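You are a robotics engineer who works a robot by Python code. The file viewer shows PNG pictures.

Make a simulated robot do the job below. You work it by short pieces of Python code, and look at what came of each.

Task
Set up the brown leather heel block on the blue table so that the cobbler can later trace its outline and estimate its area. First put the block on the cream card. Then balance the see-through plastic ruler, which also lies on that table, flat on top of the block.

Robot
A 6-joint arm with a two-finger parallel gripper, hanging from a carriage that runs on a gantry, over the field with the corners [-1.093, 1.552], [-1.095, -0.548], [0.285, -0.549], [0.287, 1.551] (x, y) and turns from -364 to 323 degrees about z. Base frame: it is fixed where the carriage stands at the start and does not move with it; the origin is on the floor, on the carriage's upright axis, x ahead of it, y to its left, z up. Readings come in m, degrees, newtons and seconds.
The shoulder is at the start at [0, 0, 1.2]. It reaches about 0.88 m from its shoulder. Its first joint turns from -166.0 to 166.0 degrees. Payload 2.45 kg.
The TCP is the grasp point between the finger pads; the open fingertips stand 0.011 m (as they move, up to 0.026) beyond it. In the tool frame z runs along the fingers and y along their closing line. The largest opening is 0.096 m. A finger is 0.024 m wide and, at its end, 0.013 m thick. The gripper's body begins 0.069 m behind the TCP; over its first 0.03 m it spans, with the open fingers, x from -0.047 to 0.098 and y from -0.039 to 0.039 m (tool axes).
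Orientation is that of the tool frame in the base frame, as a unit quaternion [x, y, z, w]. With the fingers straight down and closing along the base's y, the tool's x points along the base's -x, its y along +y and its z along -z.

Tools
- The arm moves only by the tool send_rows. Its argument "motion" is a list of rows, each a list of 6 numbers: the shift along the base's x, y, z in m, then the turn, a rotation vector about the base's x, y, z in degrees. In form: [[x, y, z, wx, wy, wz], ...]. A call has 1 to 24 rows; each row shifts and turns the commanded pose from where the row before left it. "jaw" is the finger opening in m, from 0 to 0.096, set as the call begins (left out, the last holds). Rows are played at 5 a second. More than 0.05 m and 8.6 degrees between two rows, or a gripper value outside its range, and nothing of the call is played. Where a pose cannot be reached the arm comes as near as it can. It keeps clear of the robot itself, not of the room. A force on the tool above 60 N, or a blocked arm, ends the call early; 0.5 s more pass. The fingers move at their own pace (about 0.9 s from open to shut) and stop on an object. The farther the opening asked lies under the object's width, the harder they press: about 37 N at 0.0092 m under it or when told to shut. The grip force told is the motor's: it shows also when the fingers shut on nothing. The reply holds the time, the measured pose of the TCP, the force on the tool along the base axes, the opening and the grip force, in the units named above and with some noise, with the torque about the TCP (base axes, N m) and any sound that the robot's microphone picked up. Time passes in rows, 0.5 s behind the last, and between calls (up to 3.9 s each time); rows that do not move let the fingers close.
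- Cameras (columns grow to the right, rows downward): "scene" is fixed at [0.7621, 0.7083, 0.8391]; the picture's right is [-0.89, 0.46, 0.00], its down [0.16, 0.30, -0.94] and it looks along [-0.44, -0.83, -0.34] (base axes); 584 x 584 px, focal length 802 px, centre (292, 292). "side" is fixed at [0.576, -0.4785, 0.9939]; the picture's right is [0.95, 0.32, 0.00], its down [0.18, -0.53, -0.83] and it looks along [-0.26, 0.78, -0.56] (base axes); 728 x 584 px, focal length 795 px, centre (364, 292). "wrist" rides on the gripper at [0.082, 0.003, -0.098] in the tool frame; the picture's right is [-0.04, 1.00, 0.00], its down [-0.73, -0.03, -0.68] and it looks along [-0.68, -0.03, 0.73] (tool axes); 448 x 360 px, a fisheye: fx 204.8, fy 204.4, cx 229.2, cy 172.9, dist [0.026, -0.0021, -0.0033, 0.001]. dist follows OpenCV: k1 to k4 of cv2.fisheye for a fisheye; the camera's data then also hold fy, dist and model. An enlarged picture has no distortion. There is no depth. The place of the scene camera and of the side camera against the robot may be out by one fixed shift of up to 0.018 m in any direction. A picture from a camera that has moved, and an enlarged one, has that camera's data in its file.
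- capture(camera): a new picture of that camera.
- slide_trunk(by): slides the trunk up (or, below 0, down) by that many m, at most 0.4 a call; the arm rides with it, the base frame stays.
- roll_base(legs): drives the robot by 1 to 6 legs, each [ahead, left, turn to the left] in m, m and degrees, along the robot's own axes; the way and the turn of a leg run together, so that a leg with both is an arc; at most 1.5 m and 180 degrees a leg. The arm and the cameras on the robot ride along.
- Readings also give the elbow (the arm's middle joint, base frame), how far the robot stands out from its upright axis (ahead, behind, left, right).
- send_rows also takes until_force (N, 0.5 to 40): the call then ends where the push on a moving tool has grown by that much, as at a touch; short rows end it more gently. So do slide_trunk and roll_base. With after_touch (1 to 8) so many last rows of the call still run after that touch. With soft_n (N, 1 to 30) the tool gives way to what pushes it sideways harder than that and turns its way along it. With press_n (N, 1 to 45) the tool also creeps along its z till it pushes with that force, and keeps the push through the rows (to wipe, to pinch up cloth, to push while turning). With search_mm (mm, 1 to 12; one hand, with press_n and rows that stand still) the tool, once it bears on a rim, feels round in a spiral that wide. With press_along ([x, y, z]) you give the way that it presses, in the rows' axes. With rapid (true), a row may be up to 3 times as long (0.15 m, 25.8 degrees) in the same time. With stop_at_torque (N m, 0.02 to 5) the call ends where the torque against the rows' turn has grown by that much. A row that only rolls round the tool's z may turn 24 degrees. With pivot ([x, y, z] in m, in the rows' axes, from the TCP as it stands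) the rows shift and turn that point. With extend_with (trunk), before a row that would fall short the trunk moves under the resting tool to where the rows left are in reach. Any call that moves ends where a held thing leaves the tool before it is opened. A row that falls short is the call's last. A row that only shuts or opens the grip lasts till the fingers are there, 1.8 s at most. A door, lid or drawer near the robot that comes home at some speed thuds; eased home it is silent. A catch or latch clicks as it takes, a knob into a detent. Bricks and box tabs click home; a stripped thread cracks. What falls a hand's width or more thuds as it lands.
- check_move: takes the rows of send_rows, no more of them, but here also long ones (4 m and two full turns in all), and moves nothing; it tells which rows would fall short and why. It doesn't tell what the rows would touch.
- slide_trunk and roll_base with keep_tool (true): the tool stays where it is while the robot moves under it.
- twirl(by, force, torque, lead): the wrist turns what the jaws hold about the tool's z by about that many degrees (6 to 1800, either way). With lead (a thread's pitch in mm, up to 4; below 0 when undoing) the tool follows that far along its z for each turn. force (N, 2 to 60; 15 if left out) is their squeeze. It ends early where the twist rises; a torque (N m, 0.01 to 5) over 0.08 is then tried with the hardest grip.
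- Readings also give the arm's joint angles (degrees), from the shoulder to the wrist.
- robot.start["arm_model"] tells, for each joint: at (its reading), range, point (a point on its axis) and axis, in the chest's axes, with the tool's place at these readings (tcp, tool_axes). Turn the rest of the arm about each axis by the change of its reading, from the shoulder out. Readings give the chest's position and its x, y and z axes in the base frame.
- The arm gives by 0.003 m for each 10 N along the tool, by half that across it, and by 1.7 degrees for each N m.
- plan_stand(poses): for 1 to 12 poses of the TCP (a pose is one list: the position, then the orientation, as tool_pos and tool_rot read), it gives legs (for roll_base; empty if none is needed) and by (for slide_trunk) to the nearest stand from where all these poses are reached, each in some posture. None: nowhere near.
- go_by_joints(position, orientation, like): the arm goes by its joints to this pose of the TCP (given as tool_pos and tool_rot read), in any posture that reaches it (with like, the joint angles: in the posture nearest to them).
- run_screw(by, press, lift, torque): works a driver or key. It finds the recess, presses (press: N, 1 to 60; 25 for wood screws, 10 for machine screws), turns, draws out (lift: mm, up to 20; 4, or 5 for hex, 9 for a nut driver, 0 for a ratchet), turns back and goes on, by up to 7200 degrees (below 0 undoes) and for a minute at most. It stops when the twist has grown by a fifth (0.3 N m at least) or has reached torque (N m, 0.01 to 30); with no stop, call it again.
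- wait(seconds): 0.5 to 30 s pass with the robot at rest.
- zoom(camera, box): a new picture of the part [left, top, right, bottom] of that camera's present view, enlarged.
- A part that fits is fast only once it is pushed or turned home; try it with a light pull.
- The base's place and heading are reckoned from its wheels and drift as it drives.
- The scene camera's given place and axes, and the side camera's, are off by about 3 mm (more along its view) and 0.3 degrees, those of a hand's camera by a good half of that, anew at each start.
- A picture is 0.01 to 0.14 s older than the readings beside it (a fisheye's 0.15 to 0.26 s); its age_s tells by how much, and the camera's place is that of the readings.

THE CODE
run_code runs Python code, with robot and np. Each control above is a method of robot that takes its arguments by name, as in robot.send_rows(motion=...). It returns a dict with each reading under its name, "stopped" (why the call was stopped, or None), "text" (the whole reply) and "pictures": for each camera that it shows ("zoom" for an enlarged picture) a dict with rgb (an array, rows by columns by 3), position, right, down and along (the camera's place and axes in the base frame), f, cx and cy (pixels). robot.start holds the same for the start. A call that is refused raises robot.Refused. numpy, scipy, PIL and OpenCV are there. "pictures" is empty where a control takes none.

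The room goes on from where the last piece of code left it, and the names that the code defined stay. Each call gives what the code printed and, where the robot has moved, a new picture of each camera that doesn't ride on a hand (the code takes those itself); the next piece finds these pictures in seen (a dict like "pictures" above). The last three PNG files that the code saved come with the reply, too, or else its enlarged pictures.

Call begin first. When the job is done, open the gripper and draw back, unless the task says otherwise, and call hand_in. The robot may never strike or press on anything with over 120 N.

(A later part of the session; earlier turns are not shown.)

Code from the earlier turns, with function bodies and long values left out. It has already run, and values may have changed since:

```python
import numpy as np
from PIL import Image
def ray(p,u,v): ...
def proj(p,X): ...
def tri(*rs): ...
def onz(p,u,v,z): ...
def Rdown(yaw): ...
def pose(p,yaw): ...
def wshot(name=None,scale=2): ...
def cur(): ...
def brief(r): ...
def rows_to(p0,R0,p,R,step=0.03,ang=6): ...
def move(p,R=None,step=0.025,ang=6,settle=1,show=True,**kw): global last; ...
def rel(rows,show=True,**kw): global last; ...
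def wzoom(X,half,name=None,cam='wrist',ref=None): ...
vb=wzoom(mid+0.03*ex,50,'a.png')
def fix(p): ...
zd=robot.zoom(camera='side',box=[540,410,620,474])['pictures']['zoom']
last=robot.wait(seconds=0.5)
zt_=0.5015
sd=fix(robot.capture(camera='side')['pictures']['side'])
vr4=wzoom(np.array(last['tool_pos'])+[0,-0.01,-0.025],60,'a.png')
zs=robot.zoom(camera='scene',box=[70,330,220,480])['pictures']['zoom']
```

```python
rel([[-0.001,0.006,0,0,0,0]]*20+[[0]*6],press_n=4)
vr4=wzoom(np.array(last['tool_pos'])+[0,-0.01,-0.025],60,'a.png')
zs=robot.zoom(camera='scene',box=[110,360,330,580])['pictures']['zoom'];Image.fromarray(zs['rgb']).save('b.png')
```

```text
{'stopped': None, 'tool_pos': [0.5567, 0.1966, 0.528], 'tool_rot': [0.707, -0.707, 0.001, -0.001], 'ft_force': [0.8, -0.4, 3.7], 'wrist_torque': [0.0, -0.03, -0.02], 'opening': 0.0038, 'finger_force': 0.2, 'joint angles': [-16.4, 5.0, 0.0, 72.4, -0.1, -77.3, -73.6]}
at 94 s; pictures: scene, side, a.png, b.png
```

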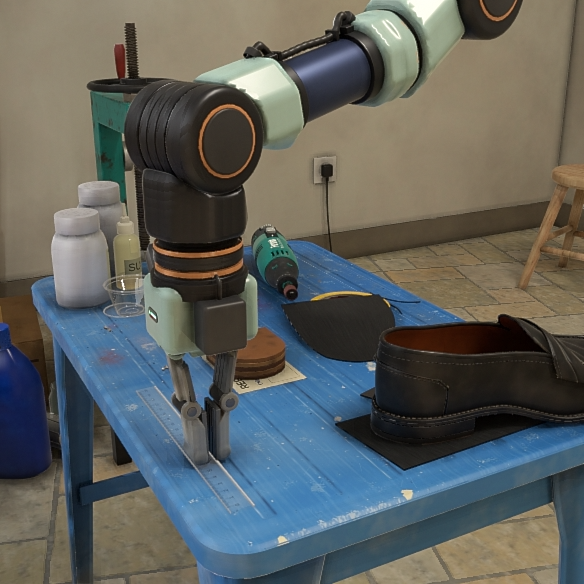

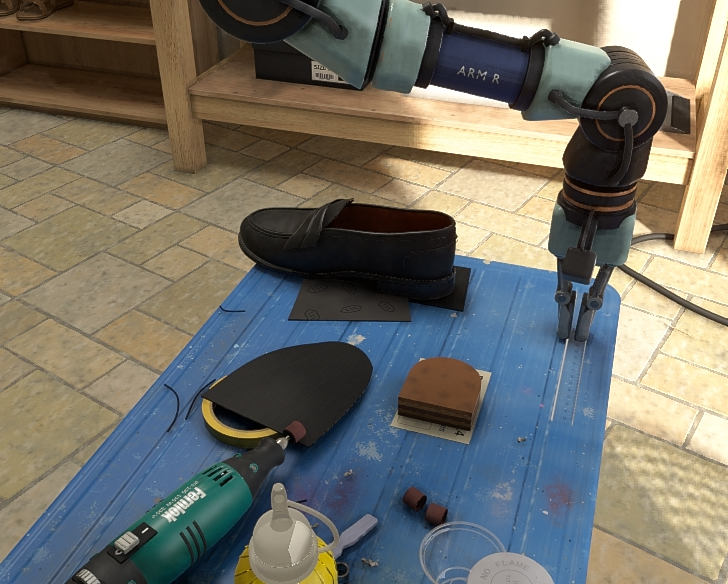

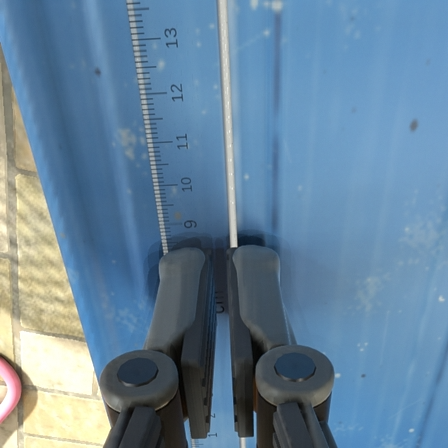

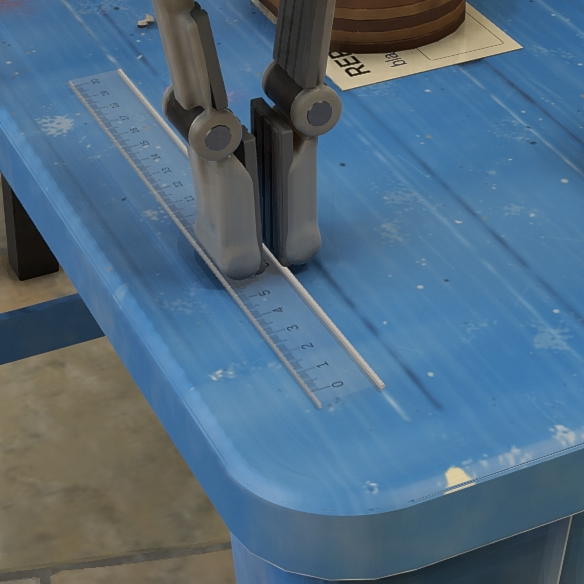

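```python
rel([[0,0,0.003,0,0,0]]*4+[[0]*6])
move([0.565,0.155,0.545],Rdown(90),step=0.015,settle=2)
last=robot.wait(seconds=0.5);brief(last)
vr4=wzoom(np.array(last['tool_pos'])+[0,-0.02,-0.04],60,'a.png')
zs=robot.zoom(camera='scene',box=[110,360,290,540])['pictures']['zoom'];Image.fromarray(zs['rgb']).save('b.png')
```

```text
{'stopped': None, 'tool_pos': [0.5561, 0.1957, 0.5393], 'tool_rot': [0.707, -0.707, 0.001, -0.001], 'ft_force': [0.8, -0.7, 0.7], 'wrist_torque': [-0.01, 0.02, 0.03], 'opening': 0.0042, 'finger_force': 0.1, 'joint angles': [-16.3, 4.1, 0.0, 75.8, 0.0, -79.9, -73.8]}
{'stopped': None, 'tool_pos': [0.5645, 0.1551, 0.5443], 'tool_rot': [0.707, -0.707, -0.001, -0.001], 'ft_force': [1.2, -0.7, -0.1], 'wrist_torque': [0.01, 0.02, -0.01], 'opening': 0.0042, 'finger_force': 0.0, 'joint angles': [-9.7, 3.8, 0.0, 77.3, 0.1, -81.1, -80.4]}
{'stopped': None, 'tool_pos': [0.5645, 0.155, 0.5443], 'tool_rot': [0.707, -0.707, 0.0, 0.0], 'ft_force': [0.4, 0.1, 0.4], 'wrist_torque': [-0.03, -0.01, 0.03], 'opening': 0.0042, 'finger_force': 0.1, 'joint angles': [-9.8, 3.8, 0.0, 77.3, 0.0, -81.0, -80.3]}
at 96 s; pictures: scene, side, a.png, b.png
```

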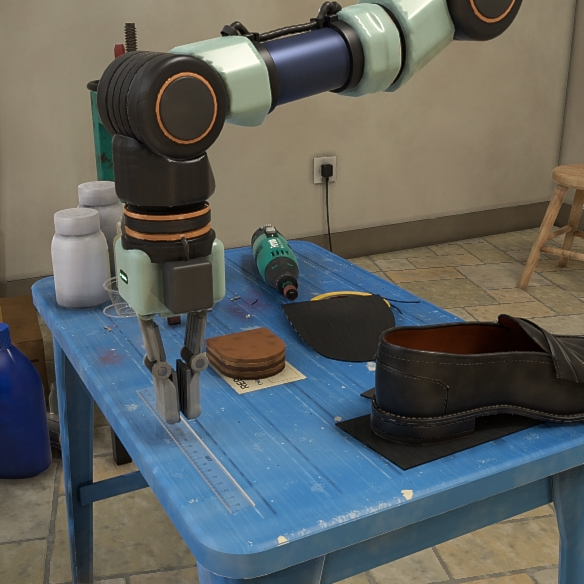

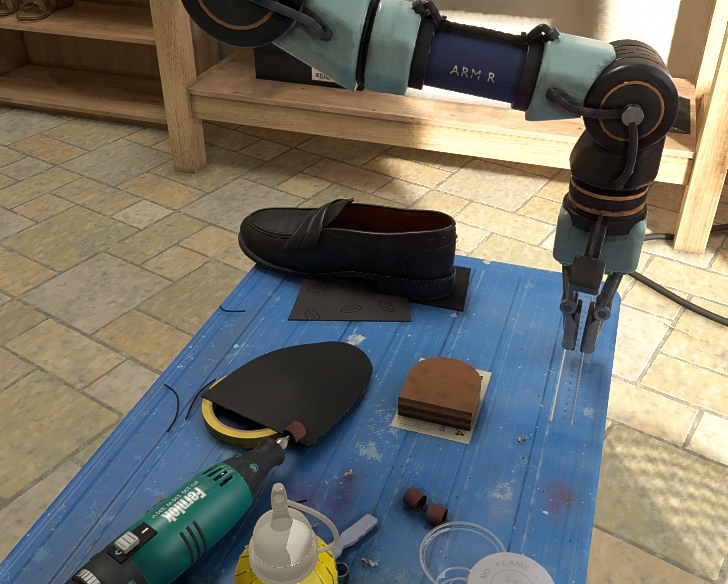

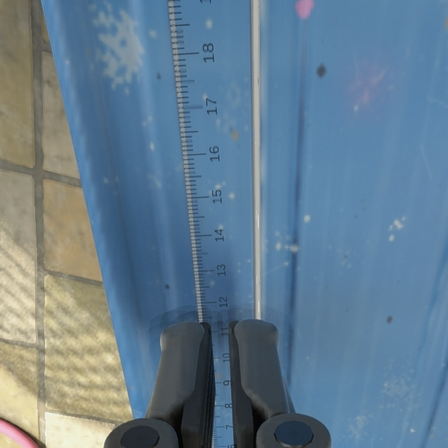

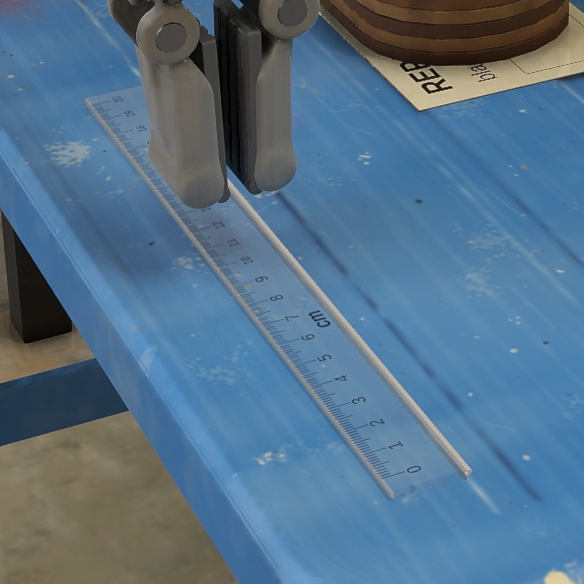

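```python
E=[onz(vr4,*uv,0.503) for uv in [(169,20),(260,20),(195,300),(261,300)]];print(E)
print([onz(fix(zs),*uv,0.503) for uv in [(391,498),(471,474),(85,101)]])
c0=(E[0]+E[1])/2;c1=(E[2]+E[3])/2;print(c0,c1,np.degrees(np.arctan2(*(c1-c0)[1::-1])))
move([c1[0],0.152,0.533],Rdown(90),step=0.006,settle=2)
rel([[0,0,-0.0007,0,0,0]]*14,until_force=3)
rel([[0]*6]*6,press_n=7)
rel([[-0.0004,0.003,0,0,0,0]]*20+[[0]*6],press_n=7)
vr4=wzoom(np.array(last['tool_pos'])+[0,-0.01,-0.025],60,'a.png')
zs=robot.zoom(camera='scene',box=[120,384,320,584])['pictures']['zoom'];Image.fromarray(zs['rgb']).save('b.png')
```

```text
[array([0.5745, 0.084 , 0.503 ]), array([0.5551, 0.0848, 0.503 ]), array([0.5743, 0.1493, 0.503 ]), array([0.5544, 0.1501, 0.503 ])]
[array([0.5698, 0.2743, 0.503 ]), array([0.5511, 0.2743, 0.503 ]), array([0.571 , 0.0638, 0.503 ])]
[0.5648 0.0844 0.503 ] [0.5644 0.1497 0.503 ] 90.38253322216542
{'stopped': None, 'tool_pos': [0.5657, 0.1534, 0.533], 'tool_rot': [0.707, -0.707, 0.0, 0.0], 'ft_force': [0.7, 1.0, -0.1], 'wrist_torque': [-0.01, 0.02, 0.03], 'opening': 0.0042, 'finger_force': 0.0, 'joint angles': [-9.2, 4.4, 0.0, 74.3, 0.0, -78.7, -80.9]}
{'stopped': "stopped in row 11: the force on the tool changed by as much as was asked; the commanded pose now lies on the row's line, as far along as the tool got", 'tool_pos': [0.5664, 0.153, 0.5278], 'tool_rot': [0.707, -0.707, 0.0, -0.001], 'ft_force': [0.3, -0.7, 1.0], 'wrist_torque': [-0.03, 0.0, 0.01], 'opening': 0.0085, 'finger_force': 2.9, 'joint angles': [-9.2, 4.8, 0.0, 72.8, 0.0, -77.5, -80.8]}
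{'stopped': None, 'tool_pos': [0.5663, 0.1524, 0.5273], 'tool_rot': [0.707, -0.707, 0.0, 0.0], 'ft_force': [-1.3, -0.5, 6.0], 'wrist_torque': [-0.02, 0.05, 0.0], 'opening': 0.0, 'finger_force': 1.4, 'joint angles': [-9.2, 4.9, 0.0, 72.4, 0.0, -77.3, -80.9]}
{'stopped': None, 'tool_pos': [0.5571, 0.2121, 0.5257], 'tool_rot': [-0.707, 0.707, -0.002, 0.001], 'ft_force': [-0.3, -1.6, 7.2], 'wrist_torque': [-0.01, 0.0, -0.03], 'opening': 0.0, 'finger_force': 2.0, 'joint angles': [-18.8, 6.0, 0.0, 70.9, -0.1, -76.9, -71.2]}
at 106 s; pictures: scene, side, a.png, b.png
```

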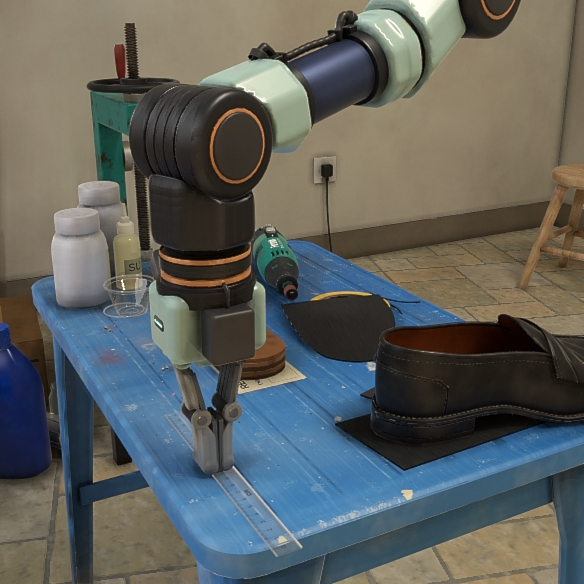

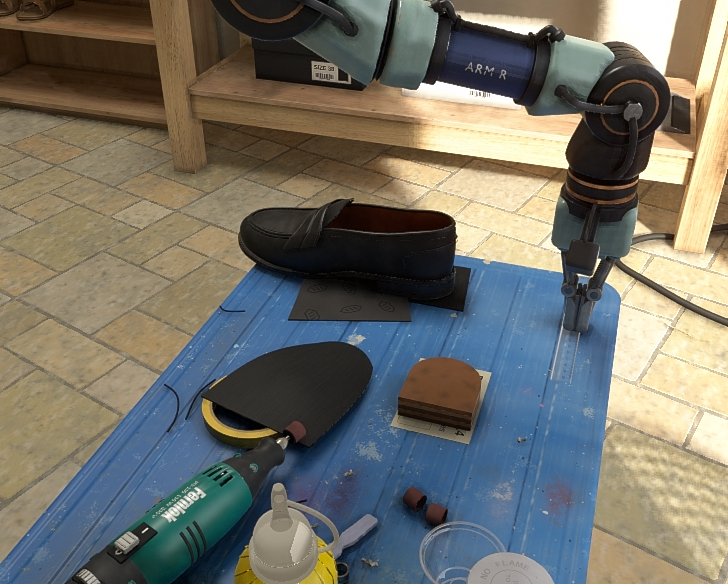

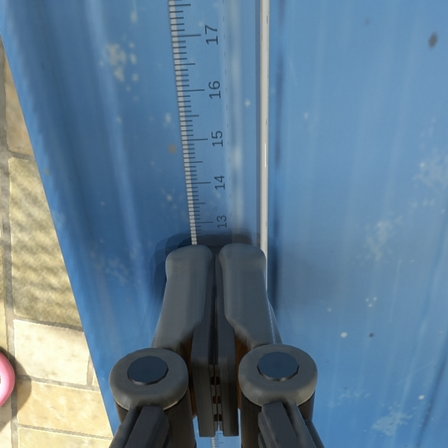

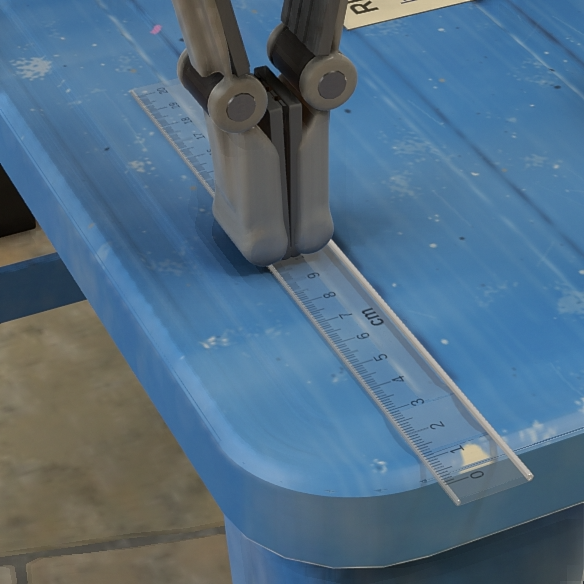

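```python
print([onz(fix(zs),*uv,0.503) for uv in [(459,503),(532,478),(131,90)]])
rel([[-0.0002,0.003,0,0,0,0]]*16+[[0]*6],press_n=7)
rel([[0,0,0.002,0,0,0]]*5+[[0,0,0.01,0,0,0]]*3+[[0]*6])
move([0.553,0.335,0.56],Rdown(90),step=0.015,settle=2,jaw=0.04)
last=robot.wait(seconds=0.5);brief(last)
vr5=wzoom(np.array(last['tool_pos'])+[0,-0.01,-0.057],60,'a.png')
zs=robot.zoom(camera='scene',box=[160,394,350,584])['pictures']['zoom'];Image.fromarray(zs['rgb']).save('b.png')
zd=robot.zoom(camera='side',box=[505,230,655,360])['pictures']['zoom'];Image.fromarray(zd['rgb']).save('c.png')
```

```text
[array([0.5618, 0.3298, 0.503 ]), array([0.5437, 0.3297, 0.503 ]), array([0.5628, 0.1185, 0.503 ])]
{'stopped': None, 'tool_pos': [0.5558, 0.2584, 0.5267], 'tool_rot': [-0.707, 0.707, -0.002, 0.001], 'ft_force': [1.1, -1.9, 6.2], 'wrist_torque': [-0.07, 0.04, 0.0], 'opening': 0.0, 'finger_force': 1.6, 'joint angles': [-25.9, 8.8, 0.0, 67.4, -0.1, -76.2, -64.2]}
{'stopped': None, 'tool_pos': [0.5541, 0.2591, 0.5664], 'tool_rot': [-0.707, 0.707, -0.001, 0.001], 'ft_force': [1.4, 0.6, -0.3], 'wrist_torque': [0.0, 0.0, 0.01], 'opening': 0.0038, 'finger_force': 0.0, 'joint angles': [-25.9, 6.8, 0.0, 77.8, 0.0, -84.5, -64.2]}
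{'stopped': None, 'tool_pos': [0.554, 0.3357, 0.5583], 'tool_rot': [-0.707, 0.707, 0.003, -0.003], 'ft_force': [-0.2, -0.5, 0.0], 'wrist_torque': [0.02, 0.03, 0.01], 'opening': 0.0399, 'finger_force': 0.1, 'joint angles': [-35.3, 14.2, 0.0, 66.2, 0.3, -80.7, -54.8]}
{'stopped': None, 'tool_pos': [0.554, 0.3357, 0.5583], 'tool_rot': [-0.707, 0.707, 0.004, -0.002], 'ft_force': [-0.1, 0.3, -0.4], 'wrist_torque': [0.01, -0.01, 0.02], 'opening': 0.0399, 'finger_force': 0.1, 'joint angles': [-35.2, 14.1, 0.0, 66.3, 0.3, -80.6, -54.9]}
at 114 s; pictures: scene, side, a.png, b.png, c.png
```

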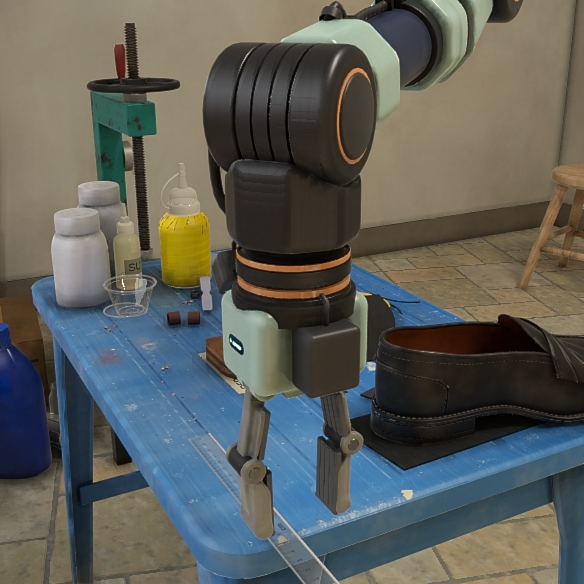

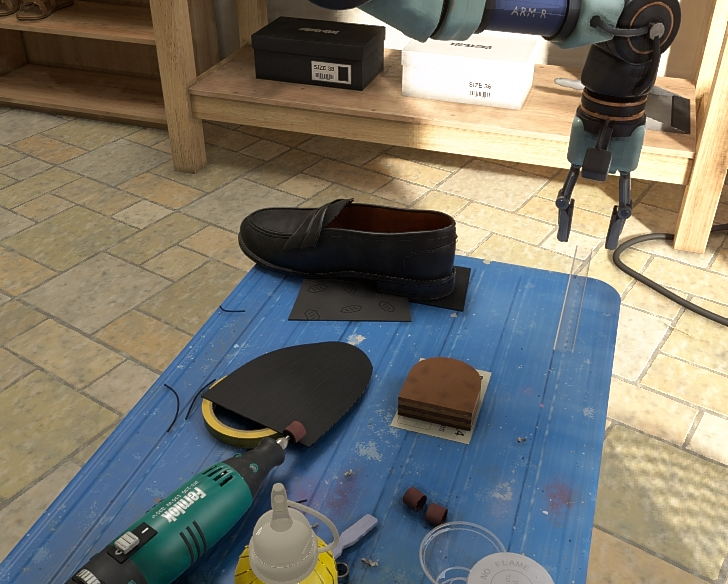

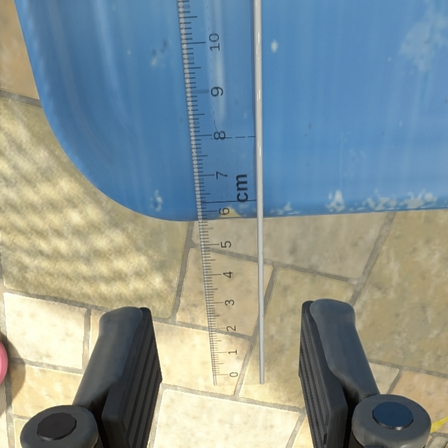

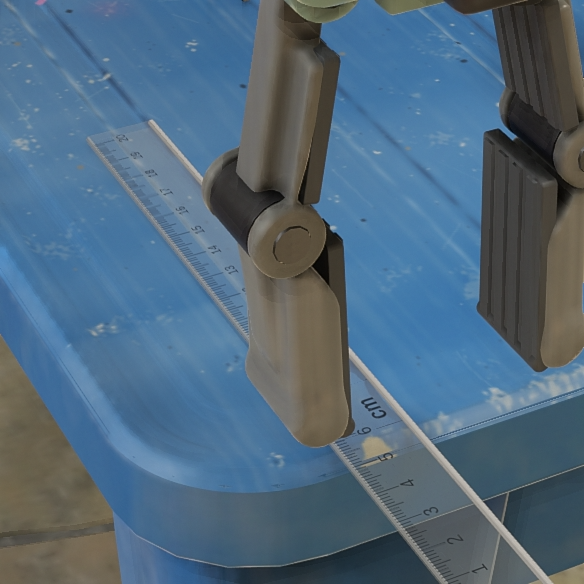

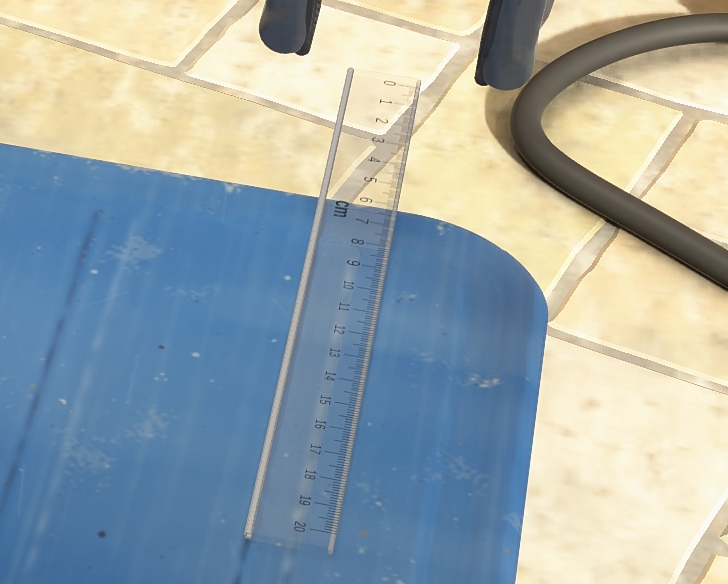

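```python
E=[onz(vr5,*uv,0.503) for uv in [(178,10),(262,10),(212,384),(264,383)]];print(E)
c0=(E[0]+E[1])/2;c1=(E[2]+E[3])/2;yr=np.degrees(np.arctan2(*(c1-c0)[1::-1]));print(c0,c1,yr)
m10=onz(vr5,196,42,.503);m3=onz(vr5,218,302,.503);m4=onz(vr5,215,275,.503);print(m10,m3,m4,'edge',onz(vr5,280,217,.5015))
gy=(m3[1]+m4[1])/2;gx=np.interp(gy,[c0[1],c1[1]],[c0[0],c1[0]]);print(gx,gy)
move([gx,gy,0.536],Rdown(yr),step=0.008,settle=2,jaw=0.036)
move([gx,gy,0.5175],Rdown(yr),step=0.003,settle=2,until_force=4)
last=robot.wait(seconds=0.5);brief(last)
vr6=wzoom(np.array(last['tool_pos'])+[0,-0.01,-0.015],45,'a.png')
zs=robot.zoom(camera='scene',box=[220,434,370,584])['pictures']['zoom'];Image.fromarray(zs['rgb']).save('b.png')
zd=robot.zoom(camera='side',box=[520,215,640,311])['pictures']['zoom'];Image.fromarray(zd['rgb']).save('c.png')
```

```text
[array([0.5627, 0.266 , 0.503 ]), array([0.5433, 0.2668, 0.503 ]), array([0.5623, 0.3766, 0.503 ]), array([0.5427, 0.377 , 0.503 ])]
[0.553  0.2664 0.503 ] [0.5525 0.3768 0.503 ] 90.27207561822688
[0.5591 0.2722 0.503 ] [0.558  0.3421 0.503 ] [0.5584 0.3324 0.503 ] edge [0.5379 0.3154 0.5015]
0.552681387599695 0.33723278939108225
{'stopped': None, 'tool_pos': [0.5511, 0.3383, 0.5373], 'tool_rot': [0.708, -0.707, 0.0, 0.002], 'ft_force': [0.1, 0.3, 0.0], 'wrist_torque': [-0.02, -0.03, -0.02], 'opening': 0.036, 'finger_force': 0.0, 'joint angles': [-35.9, 15.6, 0.0, 59.8, -0.2, -75.6, -54.1]}
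{'stopped': None, 'tool_pos': [0.5522, 0.3372, 0.5177], 'tool_rot': [0.71, -0.704, 0.001, 0.002], 'ft_force': [0.3, -0.4, 0.2], 'wrist_torque': [0.01, 0.0, 0.01], 'opening': 0.036, 'finger_force': 0.1, 'joint angles': [-35.6, 17.3, 0.0, 53.4, -0.2, -70.8, -54.9]}
{'stopped': None, 'tool_pos': [0.5522, 0.3371, 0.5177], 'tool_rot': [0.71, -0.704, 0.002, 0.001], 'ft_force': [-0.1, -1.0, 0.2], 'wrist_torque': [-0.01, 0.02, 0.0], 'opening': 0.036, 'finger_force': 0.0, 'joint angles': [-35.6, 17.3, 0.0, 53.4, -0.2, -70.8, -54.9]}
at 118 s; pictures: scene, side, a.png, b.png, c.png
```

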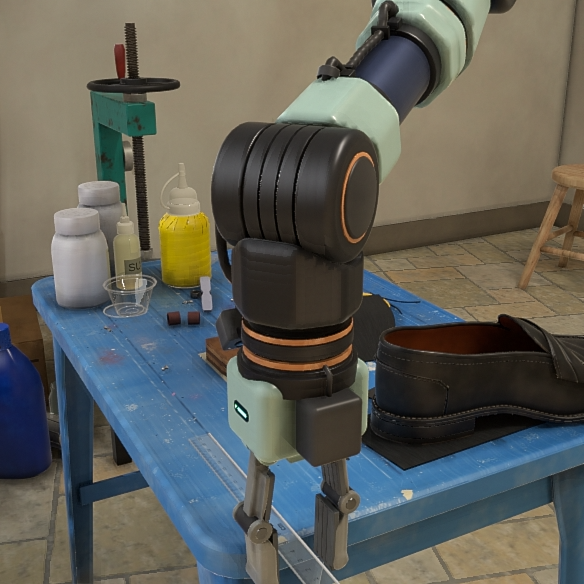

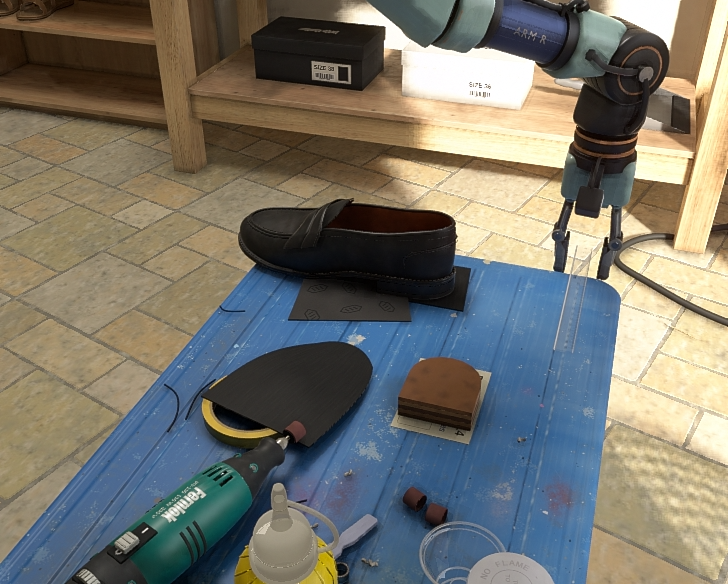

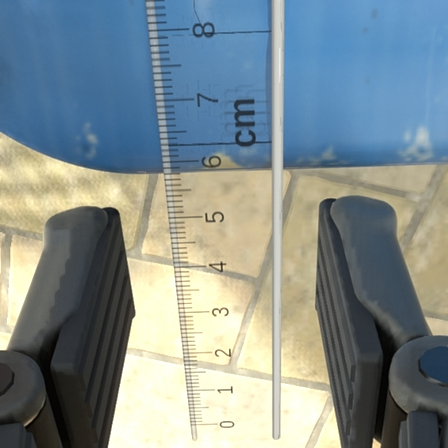

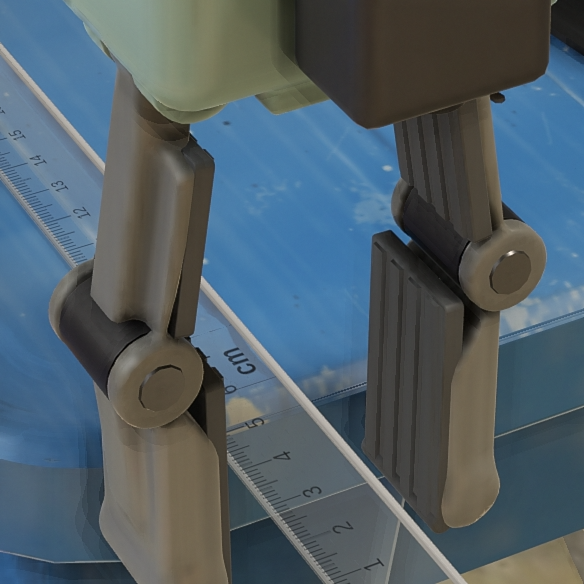

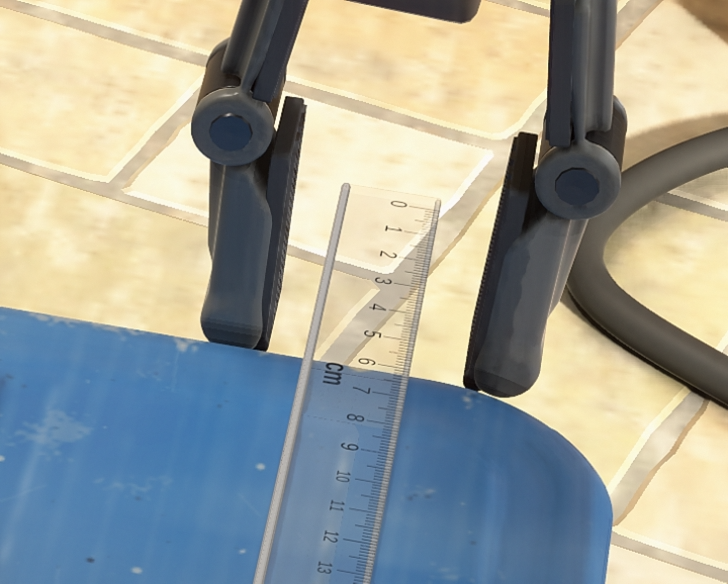

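```python
rel([[0]*6]*3,jaw=0.024)
rel([[0]*6]*5,jaw=0.0145)
rg=last
vr6=wzoom(np.array(last['tool_pos'])+[0,-0.01,-0.015],45,'a.png')
zs=robot.zoom(camera='scene',box=[180,424,340,584])['pictures']['zoom'];Image.fromarray(zs['rgb']).save('b.png')
zd=robot.zoom(camera='side',box=[500,220,670,356])['pictures']['zoom'];Image.fromarray(zd['rgb']).save('c.png')
```

```text
{'stopped': None, 'tool_pos': [0.5525, 0.3375, 0.5178], 'tool_rot': [0.71, -0.704, 0.001, -0.001], 'ft_force': [0.4, -0.4, 0.6], 'wrist_torque': [0.0, -0.02, 0.01], 'opening': 0.024, 'finger_force': 0.1, 'joint angles': [-35.5, 17.1, 0.0, 53.6, 0.0, -70.7, -55.0]}
{'stopped': None, 'tool_pos': [0.5524, 0.3374, 0.5178], 'tool_rot': [0.71, -0.704, 0.001, -0.001], 'ft_force': [0.2, 0.4, 0.9], 'wrist_torque': [0.02, 0.0, 0.02], 'opening': 0.0188, 'finger_force': 14.3, 'joint angles': [-35.5, 17.1, 0.0, 53.6, 0.0, -70.7, -55.0]}
at 120 s; pictures: scene, side, a.png, b.png, c.png
```

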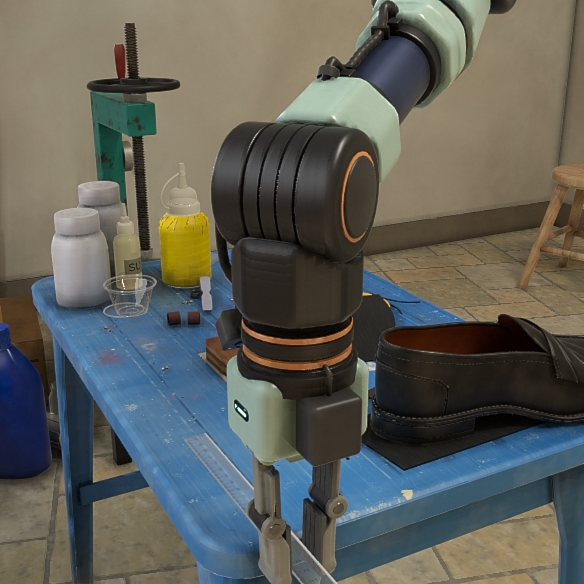

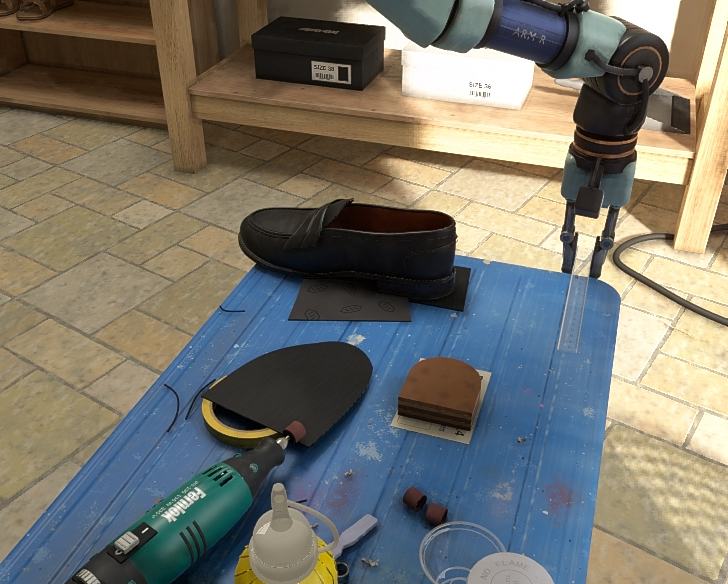

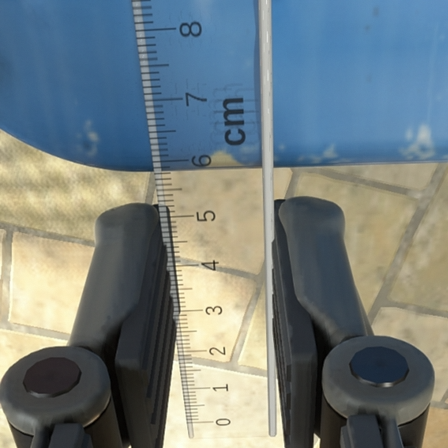

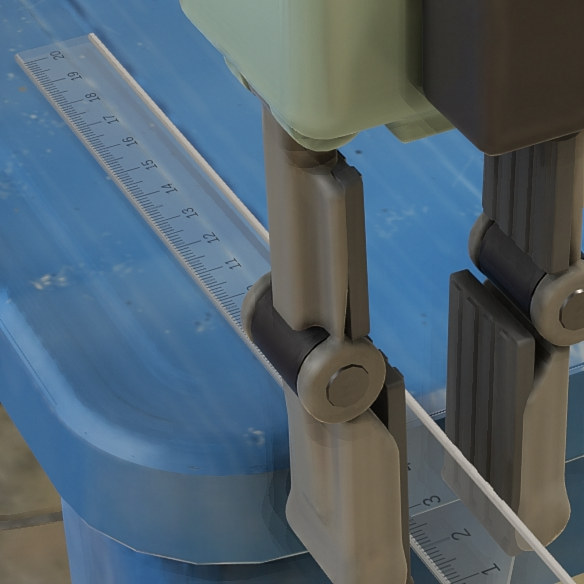

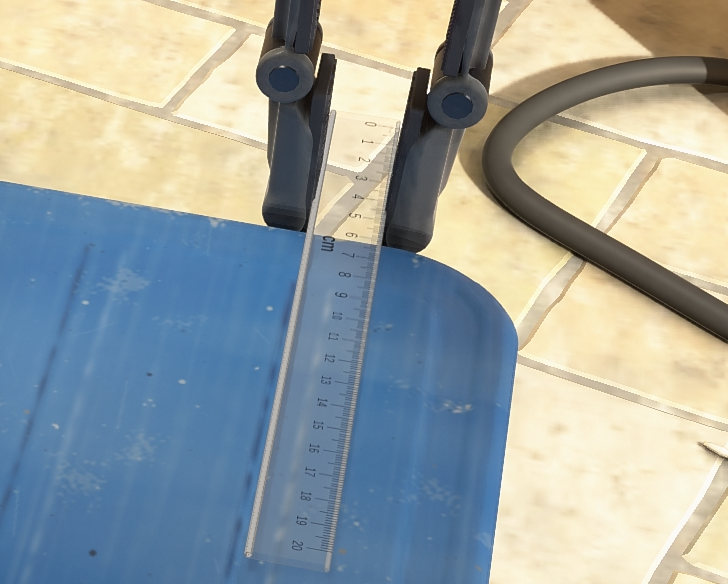

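```python
rel([[0,0,0.002,0,0,0]]*4+[[0]*6])
if last['finger_force']>8:
    rel([[0,0,0.006,0,0,0]]*3+[[0,-0.01,0.005,0,0,0]]*4+[[0,-0.012,0,0,0,0]]*4+[[0]*6]*2)
last=robot.wait(seconds=0.5);brief(last)
P=np.array(last['tool_pos'])
vr6=wzoom(P+[0,-0.01,-0.015],45,'a.png')
zs=robot.zoom(camera='scene',box=[100,300,340,540])['pictures']['zoom'];Image.fromarray(zs['rgb']).save('b.png')
zd=robot.zoom(camera='side',box=[480,210,720,402])['pictures']['zoom'];Image.fromarray(zd['rgb']).save('c.png')
```

```text
{'stopped': None, 'tool_pos': [0.5523, 0.3369, 0.5243], 'tool_rot': [0.71, -0.704, 0.001, -0.001], 'ft_force': [-0.2, 0.9, -0.2], 'wrist_torque': [-0.03, 0.02, 0.01], 'opening': 0.0188, 'finger_force': 14.7, 'joint angles': [-35.5, 16.4, 0.0, 56.3, 0.0, -72.6, -55.0]}
{'stopped': None, 'tool_pos': [0.5532, 0.2497, 0.562], 'tool_rot': [0.71, -0.704, 0.001, -0.001], 'ft_force': [-0.1, 0.8, 0.1], 'wrist_torque': [0.0, -0.02, 0.0], 'opening': 0.0188, 'finger_force': 14.0, 'joint angles': [-24.4, 5.8, 0.0, 78.2, 0.0, -83.9, -66.2]}
{'stopped': None, 'tool_pos': [0.553, 0.2496, 0.5619], 'tool_rot': [0.71, -0.704, 0.001, -0.001], 'ft_force': [0.6, -0.2, 0.5], 'wrist_torque': [0.03, 0.0, -0.01], 'opening': 0.0188, 'finger_force': 14.0, 'joint angles': [-24.4, 5.8, 0.0, 78.2, 0.0, -83.9, -66.1]}
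at 125 s; pictures: scene, side, a.png, b.png, c.png
```

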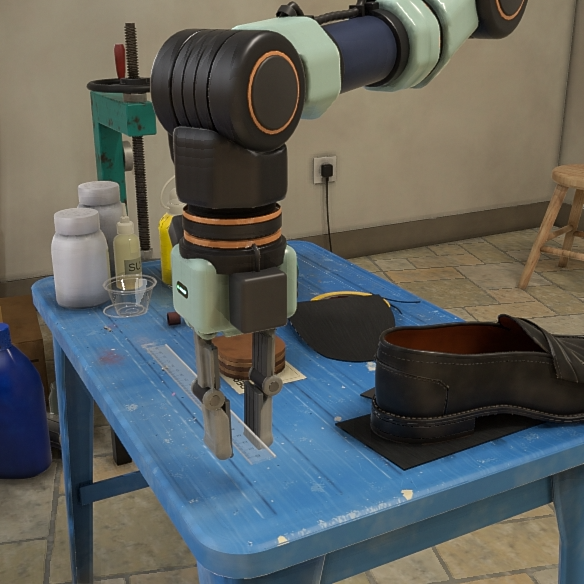

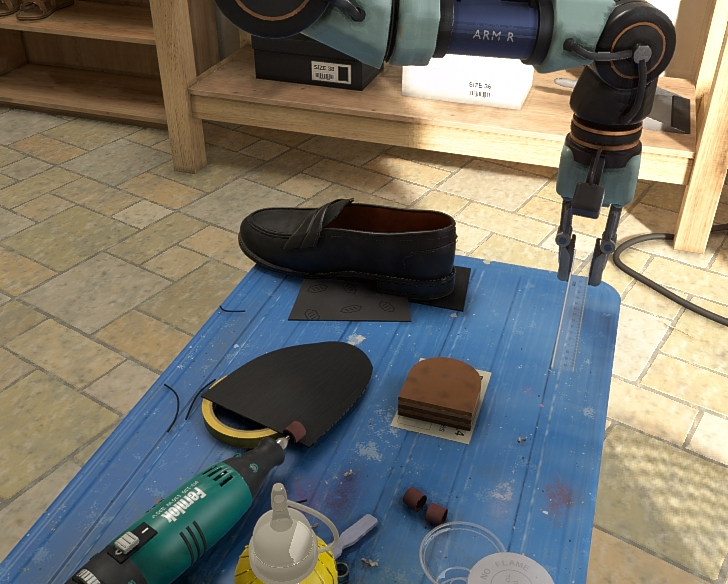

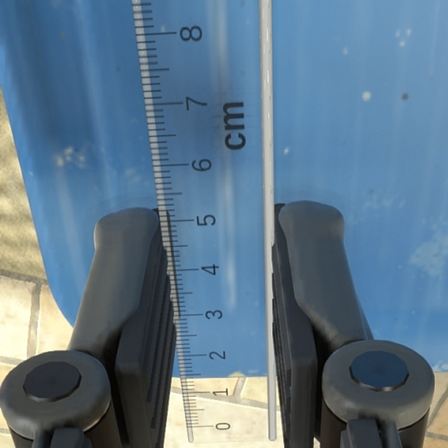

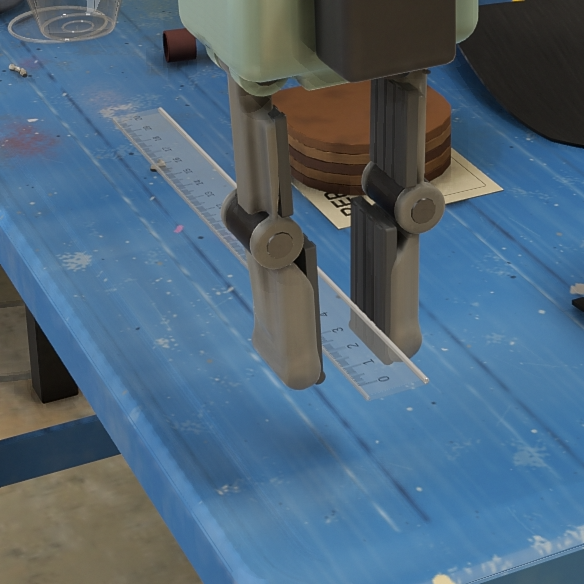

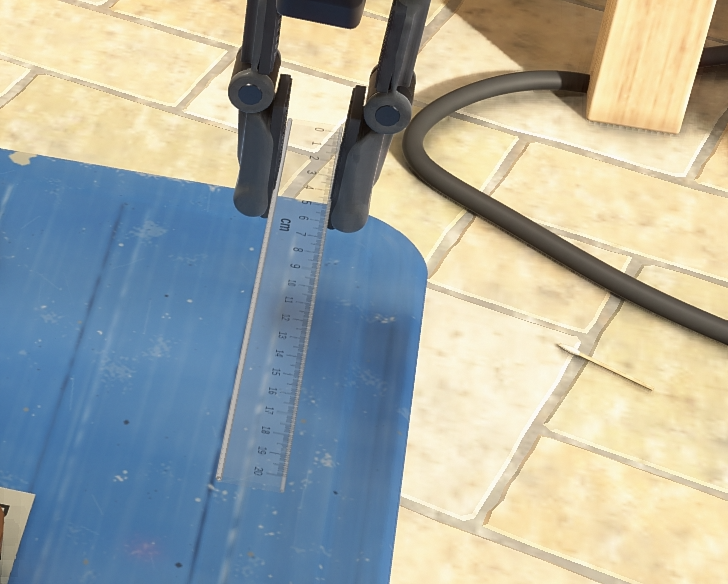

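```python
pts={'far_in':((160,110),(219,479)),'far_out':((113,120),(282,491)),'near_in':((426,381),(290,120)),'near_out':((367,399),(345,124))}
Q={}
for k,(a,b) in pts.items():
    Q[k],e=tri(ray(fix(zs),*a),ray(fix(zd),*b));print(k,Q[k],Q[k]-P,e)
cen=np.mean(list(Q.values()),axis=0);print(cen-P)
d=(Q['near_in']+Q['near_out']-Q['far_in']-Q['far_out']);print('pitch',np.degrees(np.arctan2(d[2],d[1])),'yaw',np.degrees(np.arctan2(d[1],d[0])))
blkc=np.array([0.4572,0.0274+0.031])
tgt=np.array([blkc[0],blkc[1]+0.065,0.562])
move([0.50,0.14,0.565],Rdown(90),step=0.012,settle=0)
move(tgt,Rdown(90),step=0.01,settle=1)
move([tgt[0],tgt[1],0.548],Rdown(90),step=0.004,settle=2)
last=robot.wait(seconds=0.5);brief(last)
P=np.array(last['tool_pos'])
vr7=wzoom([0.457,0.08,0.525],80,'a.png')
zs=robot.zoom(camera='scene',box=[170,260,350,440])['pictures']['zoom'];Image.fromarray(zs['rgb']).save('b.png')
zd=robot.zoom(camera='side',box=[320,290,570,490])['pictures']['zoom'];Image.fromarray(zd['rgb']).save('c.png')
```

```text
far_in [0.5467 0.0775 0.548 ] [-0.0063 -0.1721 -0.0139] [0.0014653177021560955, 0.001465317702155958]
far_out [0.5644 0.0778 0.5479] [ 0.0114 -0.1718 -0.014 ] [0.0013138868788021326, 0.001313886878802144]
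near_in [0.5437 0.2878 0.5469] [-0.0093  0.0382 -0.015 ] [0.001716353981281855, 0.0017163539812816916]
near_out [0.5624 0.2897 0.5476] [ 0.0094  0.0401 -0.0143] [0.0016615211461359983, 0.0016615211461359861]
[ 0.0013 -0.0664 -0.0143]
pitch -0.19879242786139473 yaw 90.67435502093544
{'stopped': None, 'tool_pos': [0.4995, 0.1385, 0.5663], 'tool_rot': [-0.707, 0.707, 0.0, 0.003], 'ft_force': [-0.3, -0.2, -0.5], 'wrist_torque': [-0.02, 0.01, -0.02], 'opening': 0.0188, 'finger_force': 14.5, 'joint angles': [-8.2, -8.0, 0.0, 93.9, 0.2, -85.8, -81.9]}
{'stopped': None, 'tool_pos': [0.4583, 0.1246, 0.5597], 'tool_rot': [-0.707, 0.707, -0.001, 0.0], 'ft_force': [-0.2, -0.4, -0.1], 'wrist_torque': [0.05, -0.02, -0.02], 'opening': 0.0188, 'finger_force': 14.5, 'joint angles': [-7.0, -14.6, 0.0, 98.8, -0.2, -84.3, -83.1]}
{'stopped': None, 'tool_pos': [0.4568, 0.124, 0.5488], 'tool_rot': [-0.707, 0.707, 0.0, -0.001], 'ft_force': [0.2, 0.2, -0.8], 'wrist_torque': [0.01, 0.02, 0.01], 'opening': 0.0188, 'finger_force': 14.8, 'joint angles': [-6.7, -14.3, 0.0, 96.3, -0.2, -82.1, -83.4]}
{'stopped': None, 'tool_pos': [0.4568, 0.124, 0.5488], 'tool_rot': [-0.707, 0.707, 0.0, -0.001], 'ft_force': [-0.7, 0.1, 0.0], 'wrist_torque': [0.0, 0.01, 0.0], 'opening': 0.0188, 'finger_force': 14.5, 'joint angles': [-6.7, -14.3, 0.0, 96.3, -0.2, -82.1, -83.4]}
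at 130 s; pictures: scene, side, a.png, b.png, c.png
```

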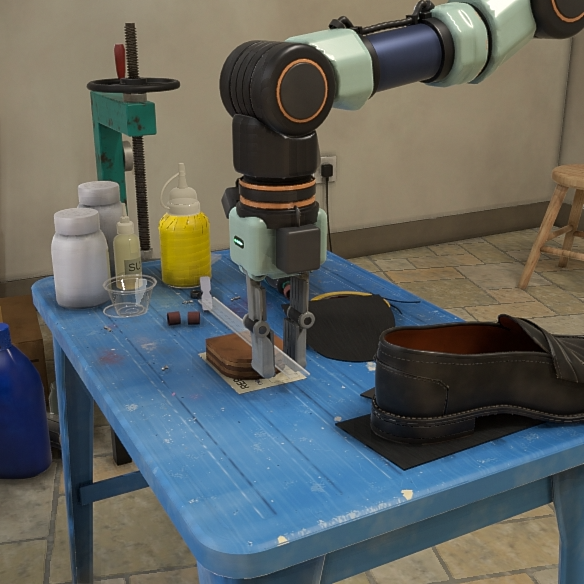

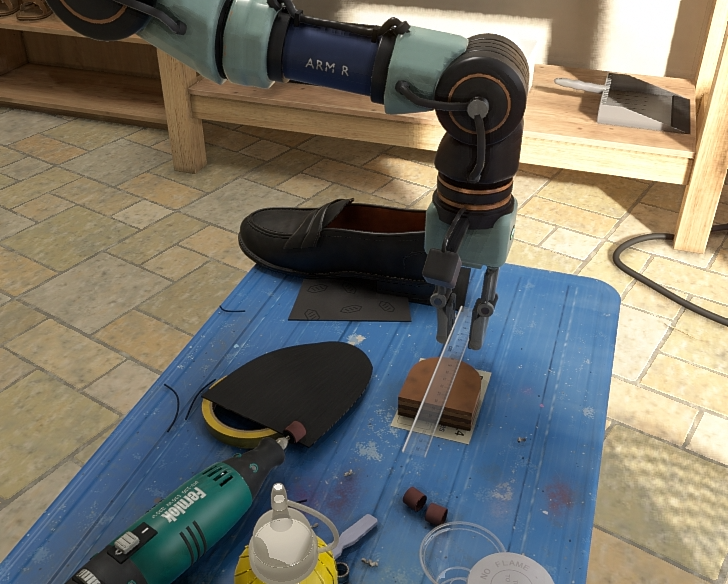

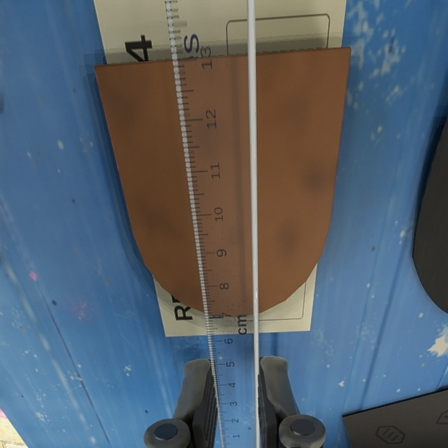

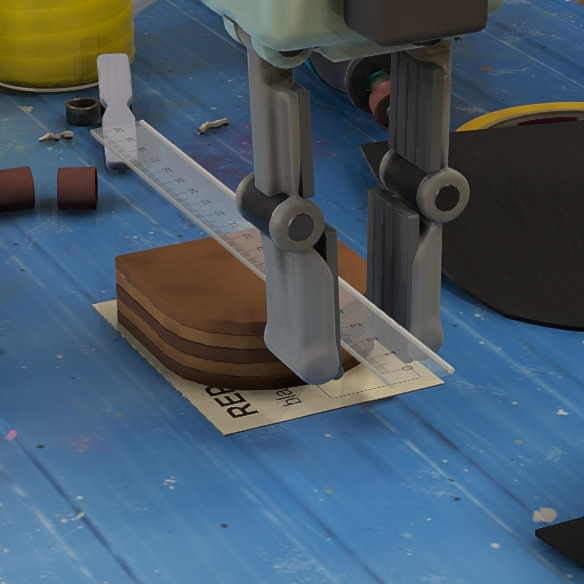

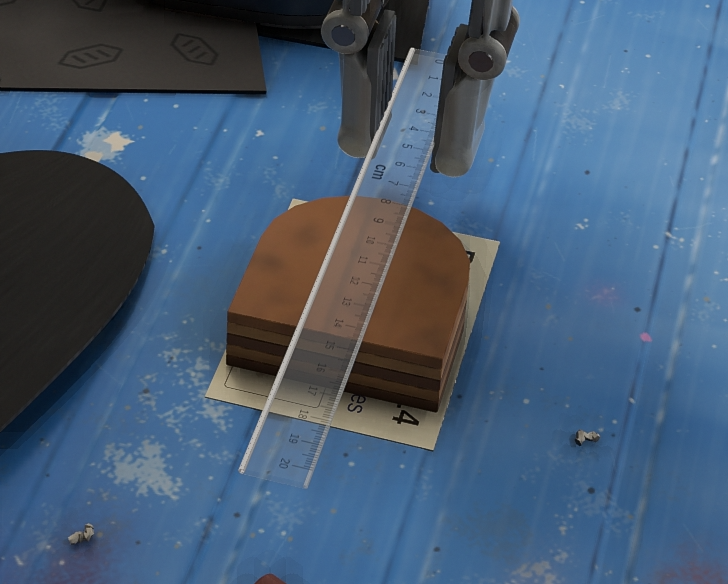

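```python
rel([[0,0.0003,-0.0015,0,0,0]]*5+[[0]*6]*2,until_force=2.5)
last=robot.wait(seconds=0.5);brief(last)
P=np.array(last['tool_pos'])
vr7=wzoom([0.457,0.08,0.525],80,'a.png')
zs=robot.zoom(camera='scene',box=[190,280,320,410])['pictures']['zoom'];Image.fromarray(zs['rgb']).save('b.png')
zd=robot.zoom(camera='side',box=[335,300,545,468])['pictures']['zoom'];Image.fromarray(zd['rgb']).save('c.png')
```

```text
{'stopped': None, 'tool_pos': [0.4568, 0.1226, 0.5403], 'tool_rot': [-0.707, 0.707, -0.001, 0.0], 'ft_force': [0.4, 0.3, -0.5], 'wrist_torque': [0.02, 0.04, 0.02], 'opening': 0.0188, 'finger_force': 14.8, 'joint angles': [-6.7, -14.0, 0.0, 94.5, -0.2, -80.6, -83.4]}
{'stopped': None, 'tool_pos': [0.4567, 0.1226, 0.5404], 'tool_rot': [-0.707, 0.707, 0.0, -0.001], 'ft_force': [-0.1, 1.1, 0.1], 'wrist_torque': [0.01, 0.0, -0.01], 'opening': 0.0188, 'finger_force': 14.2, 'joint angles': [-6.7, -14.0, 0.0, 94.5, -0.2, -80.6, -83.4]}
at 132 s; pictures: scene, side, a.png, b.png, c.png
```

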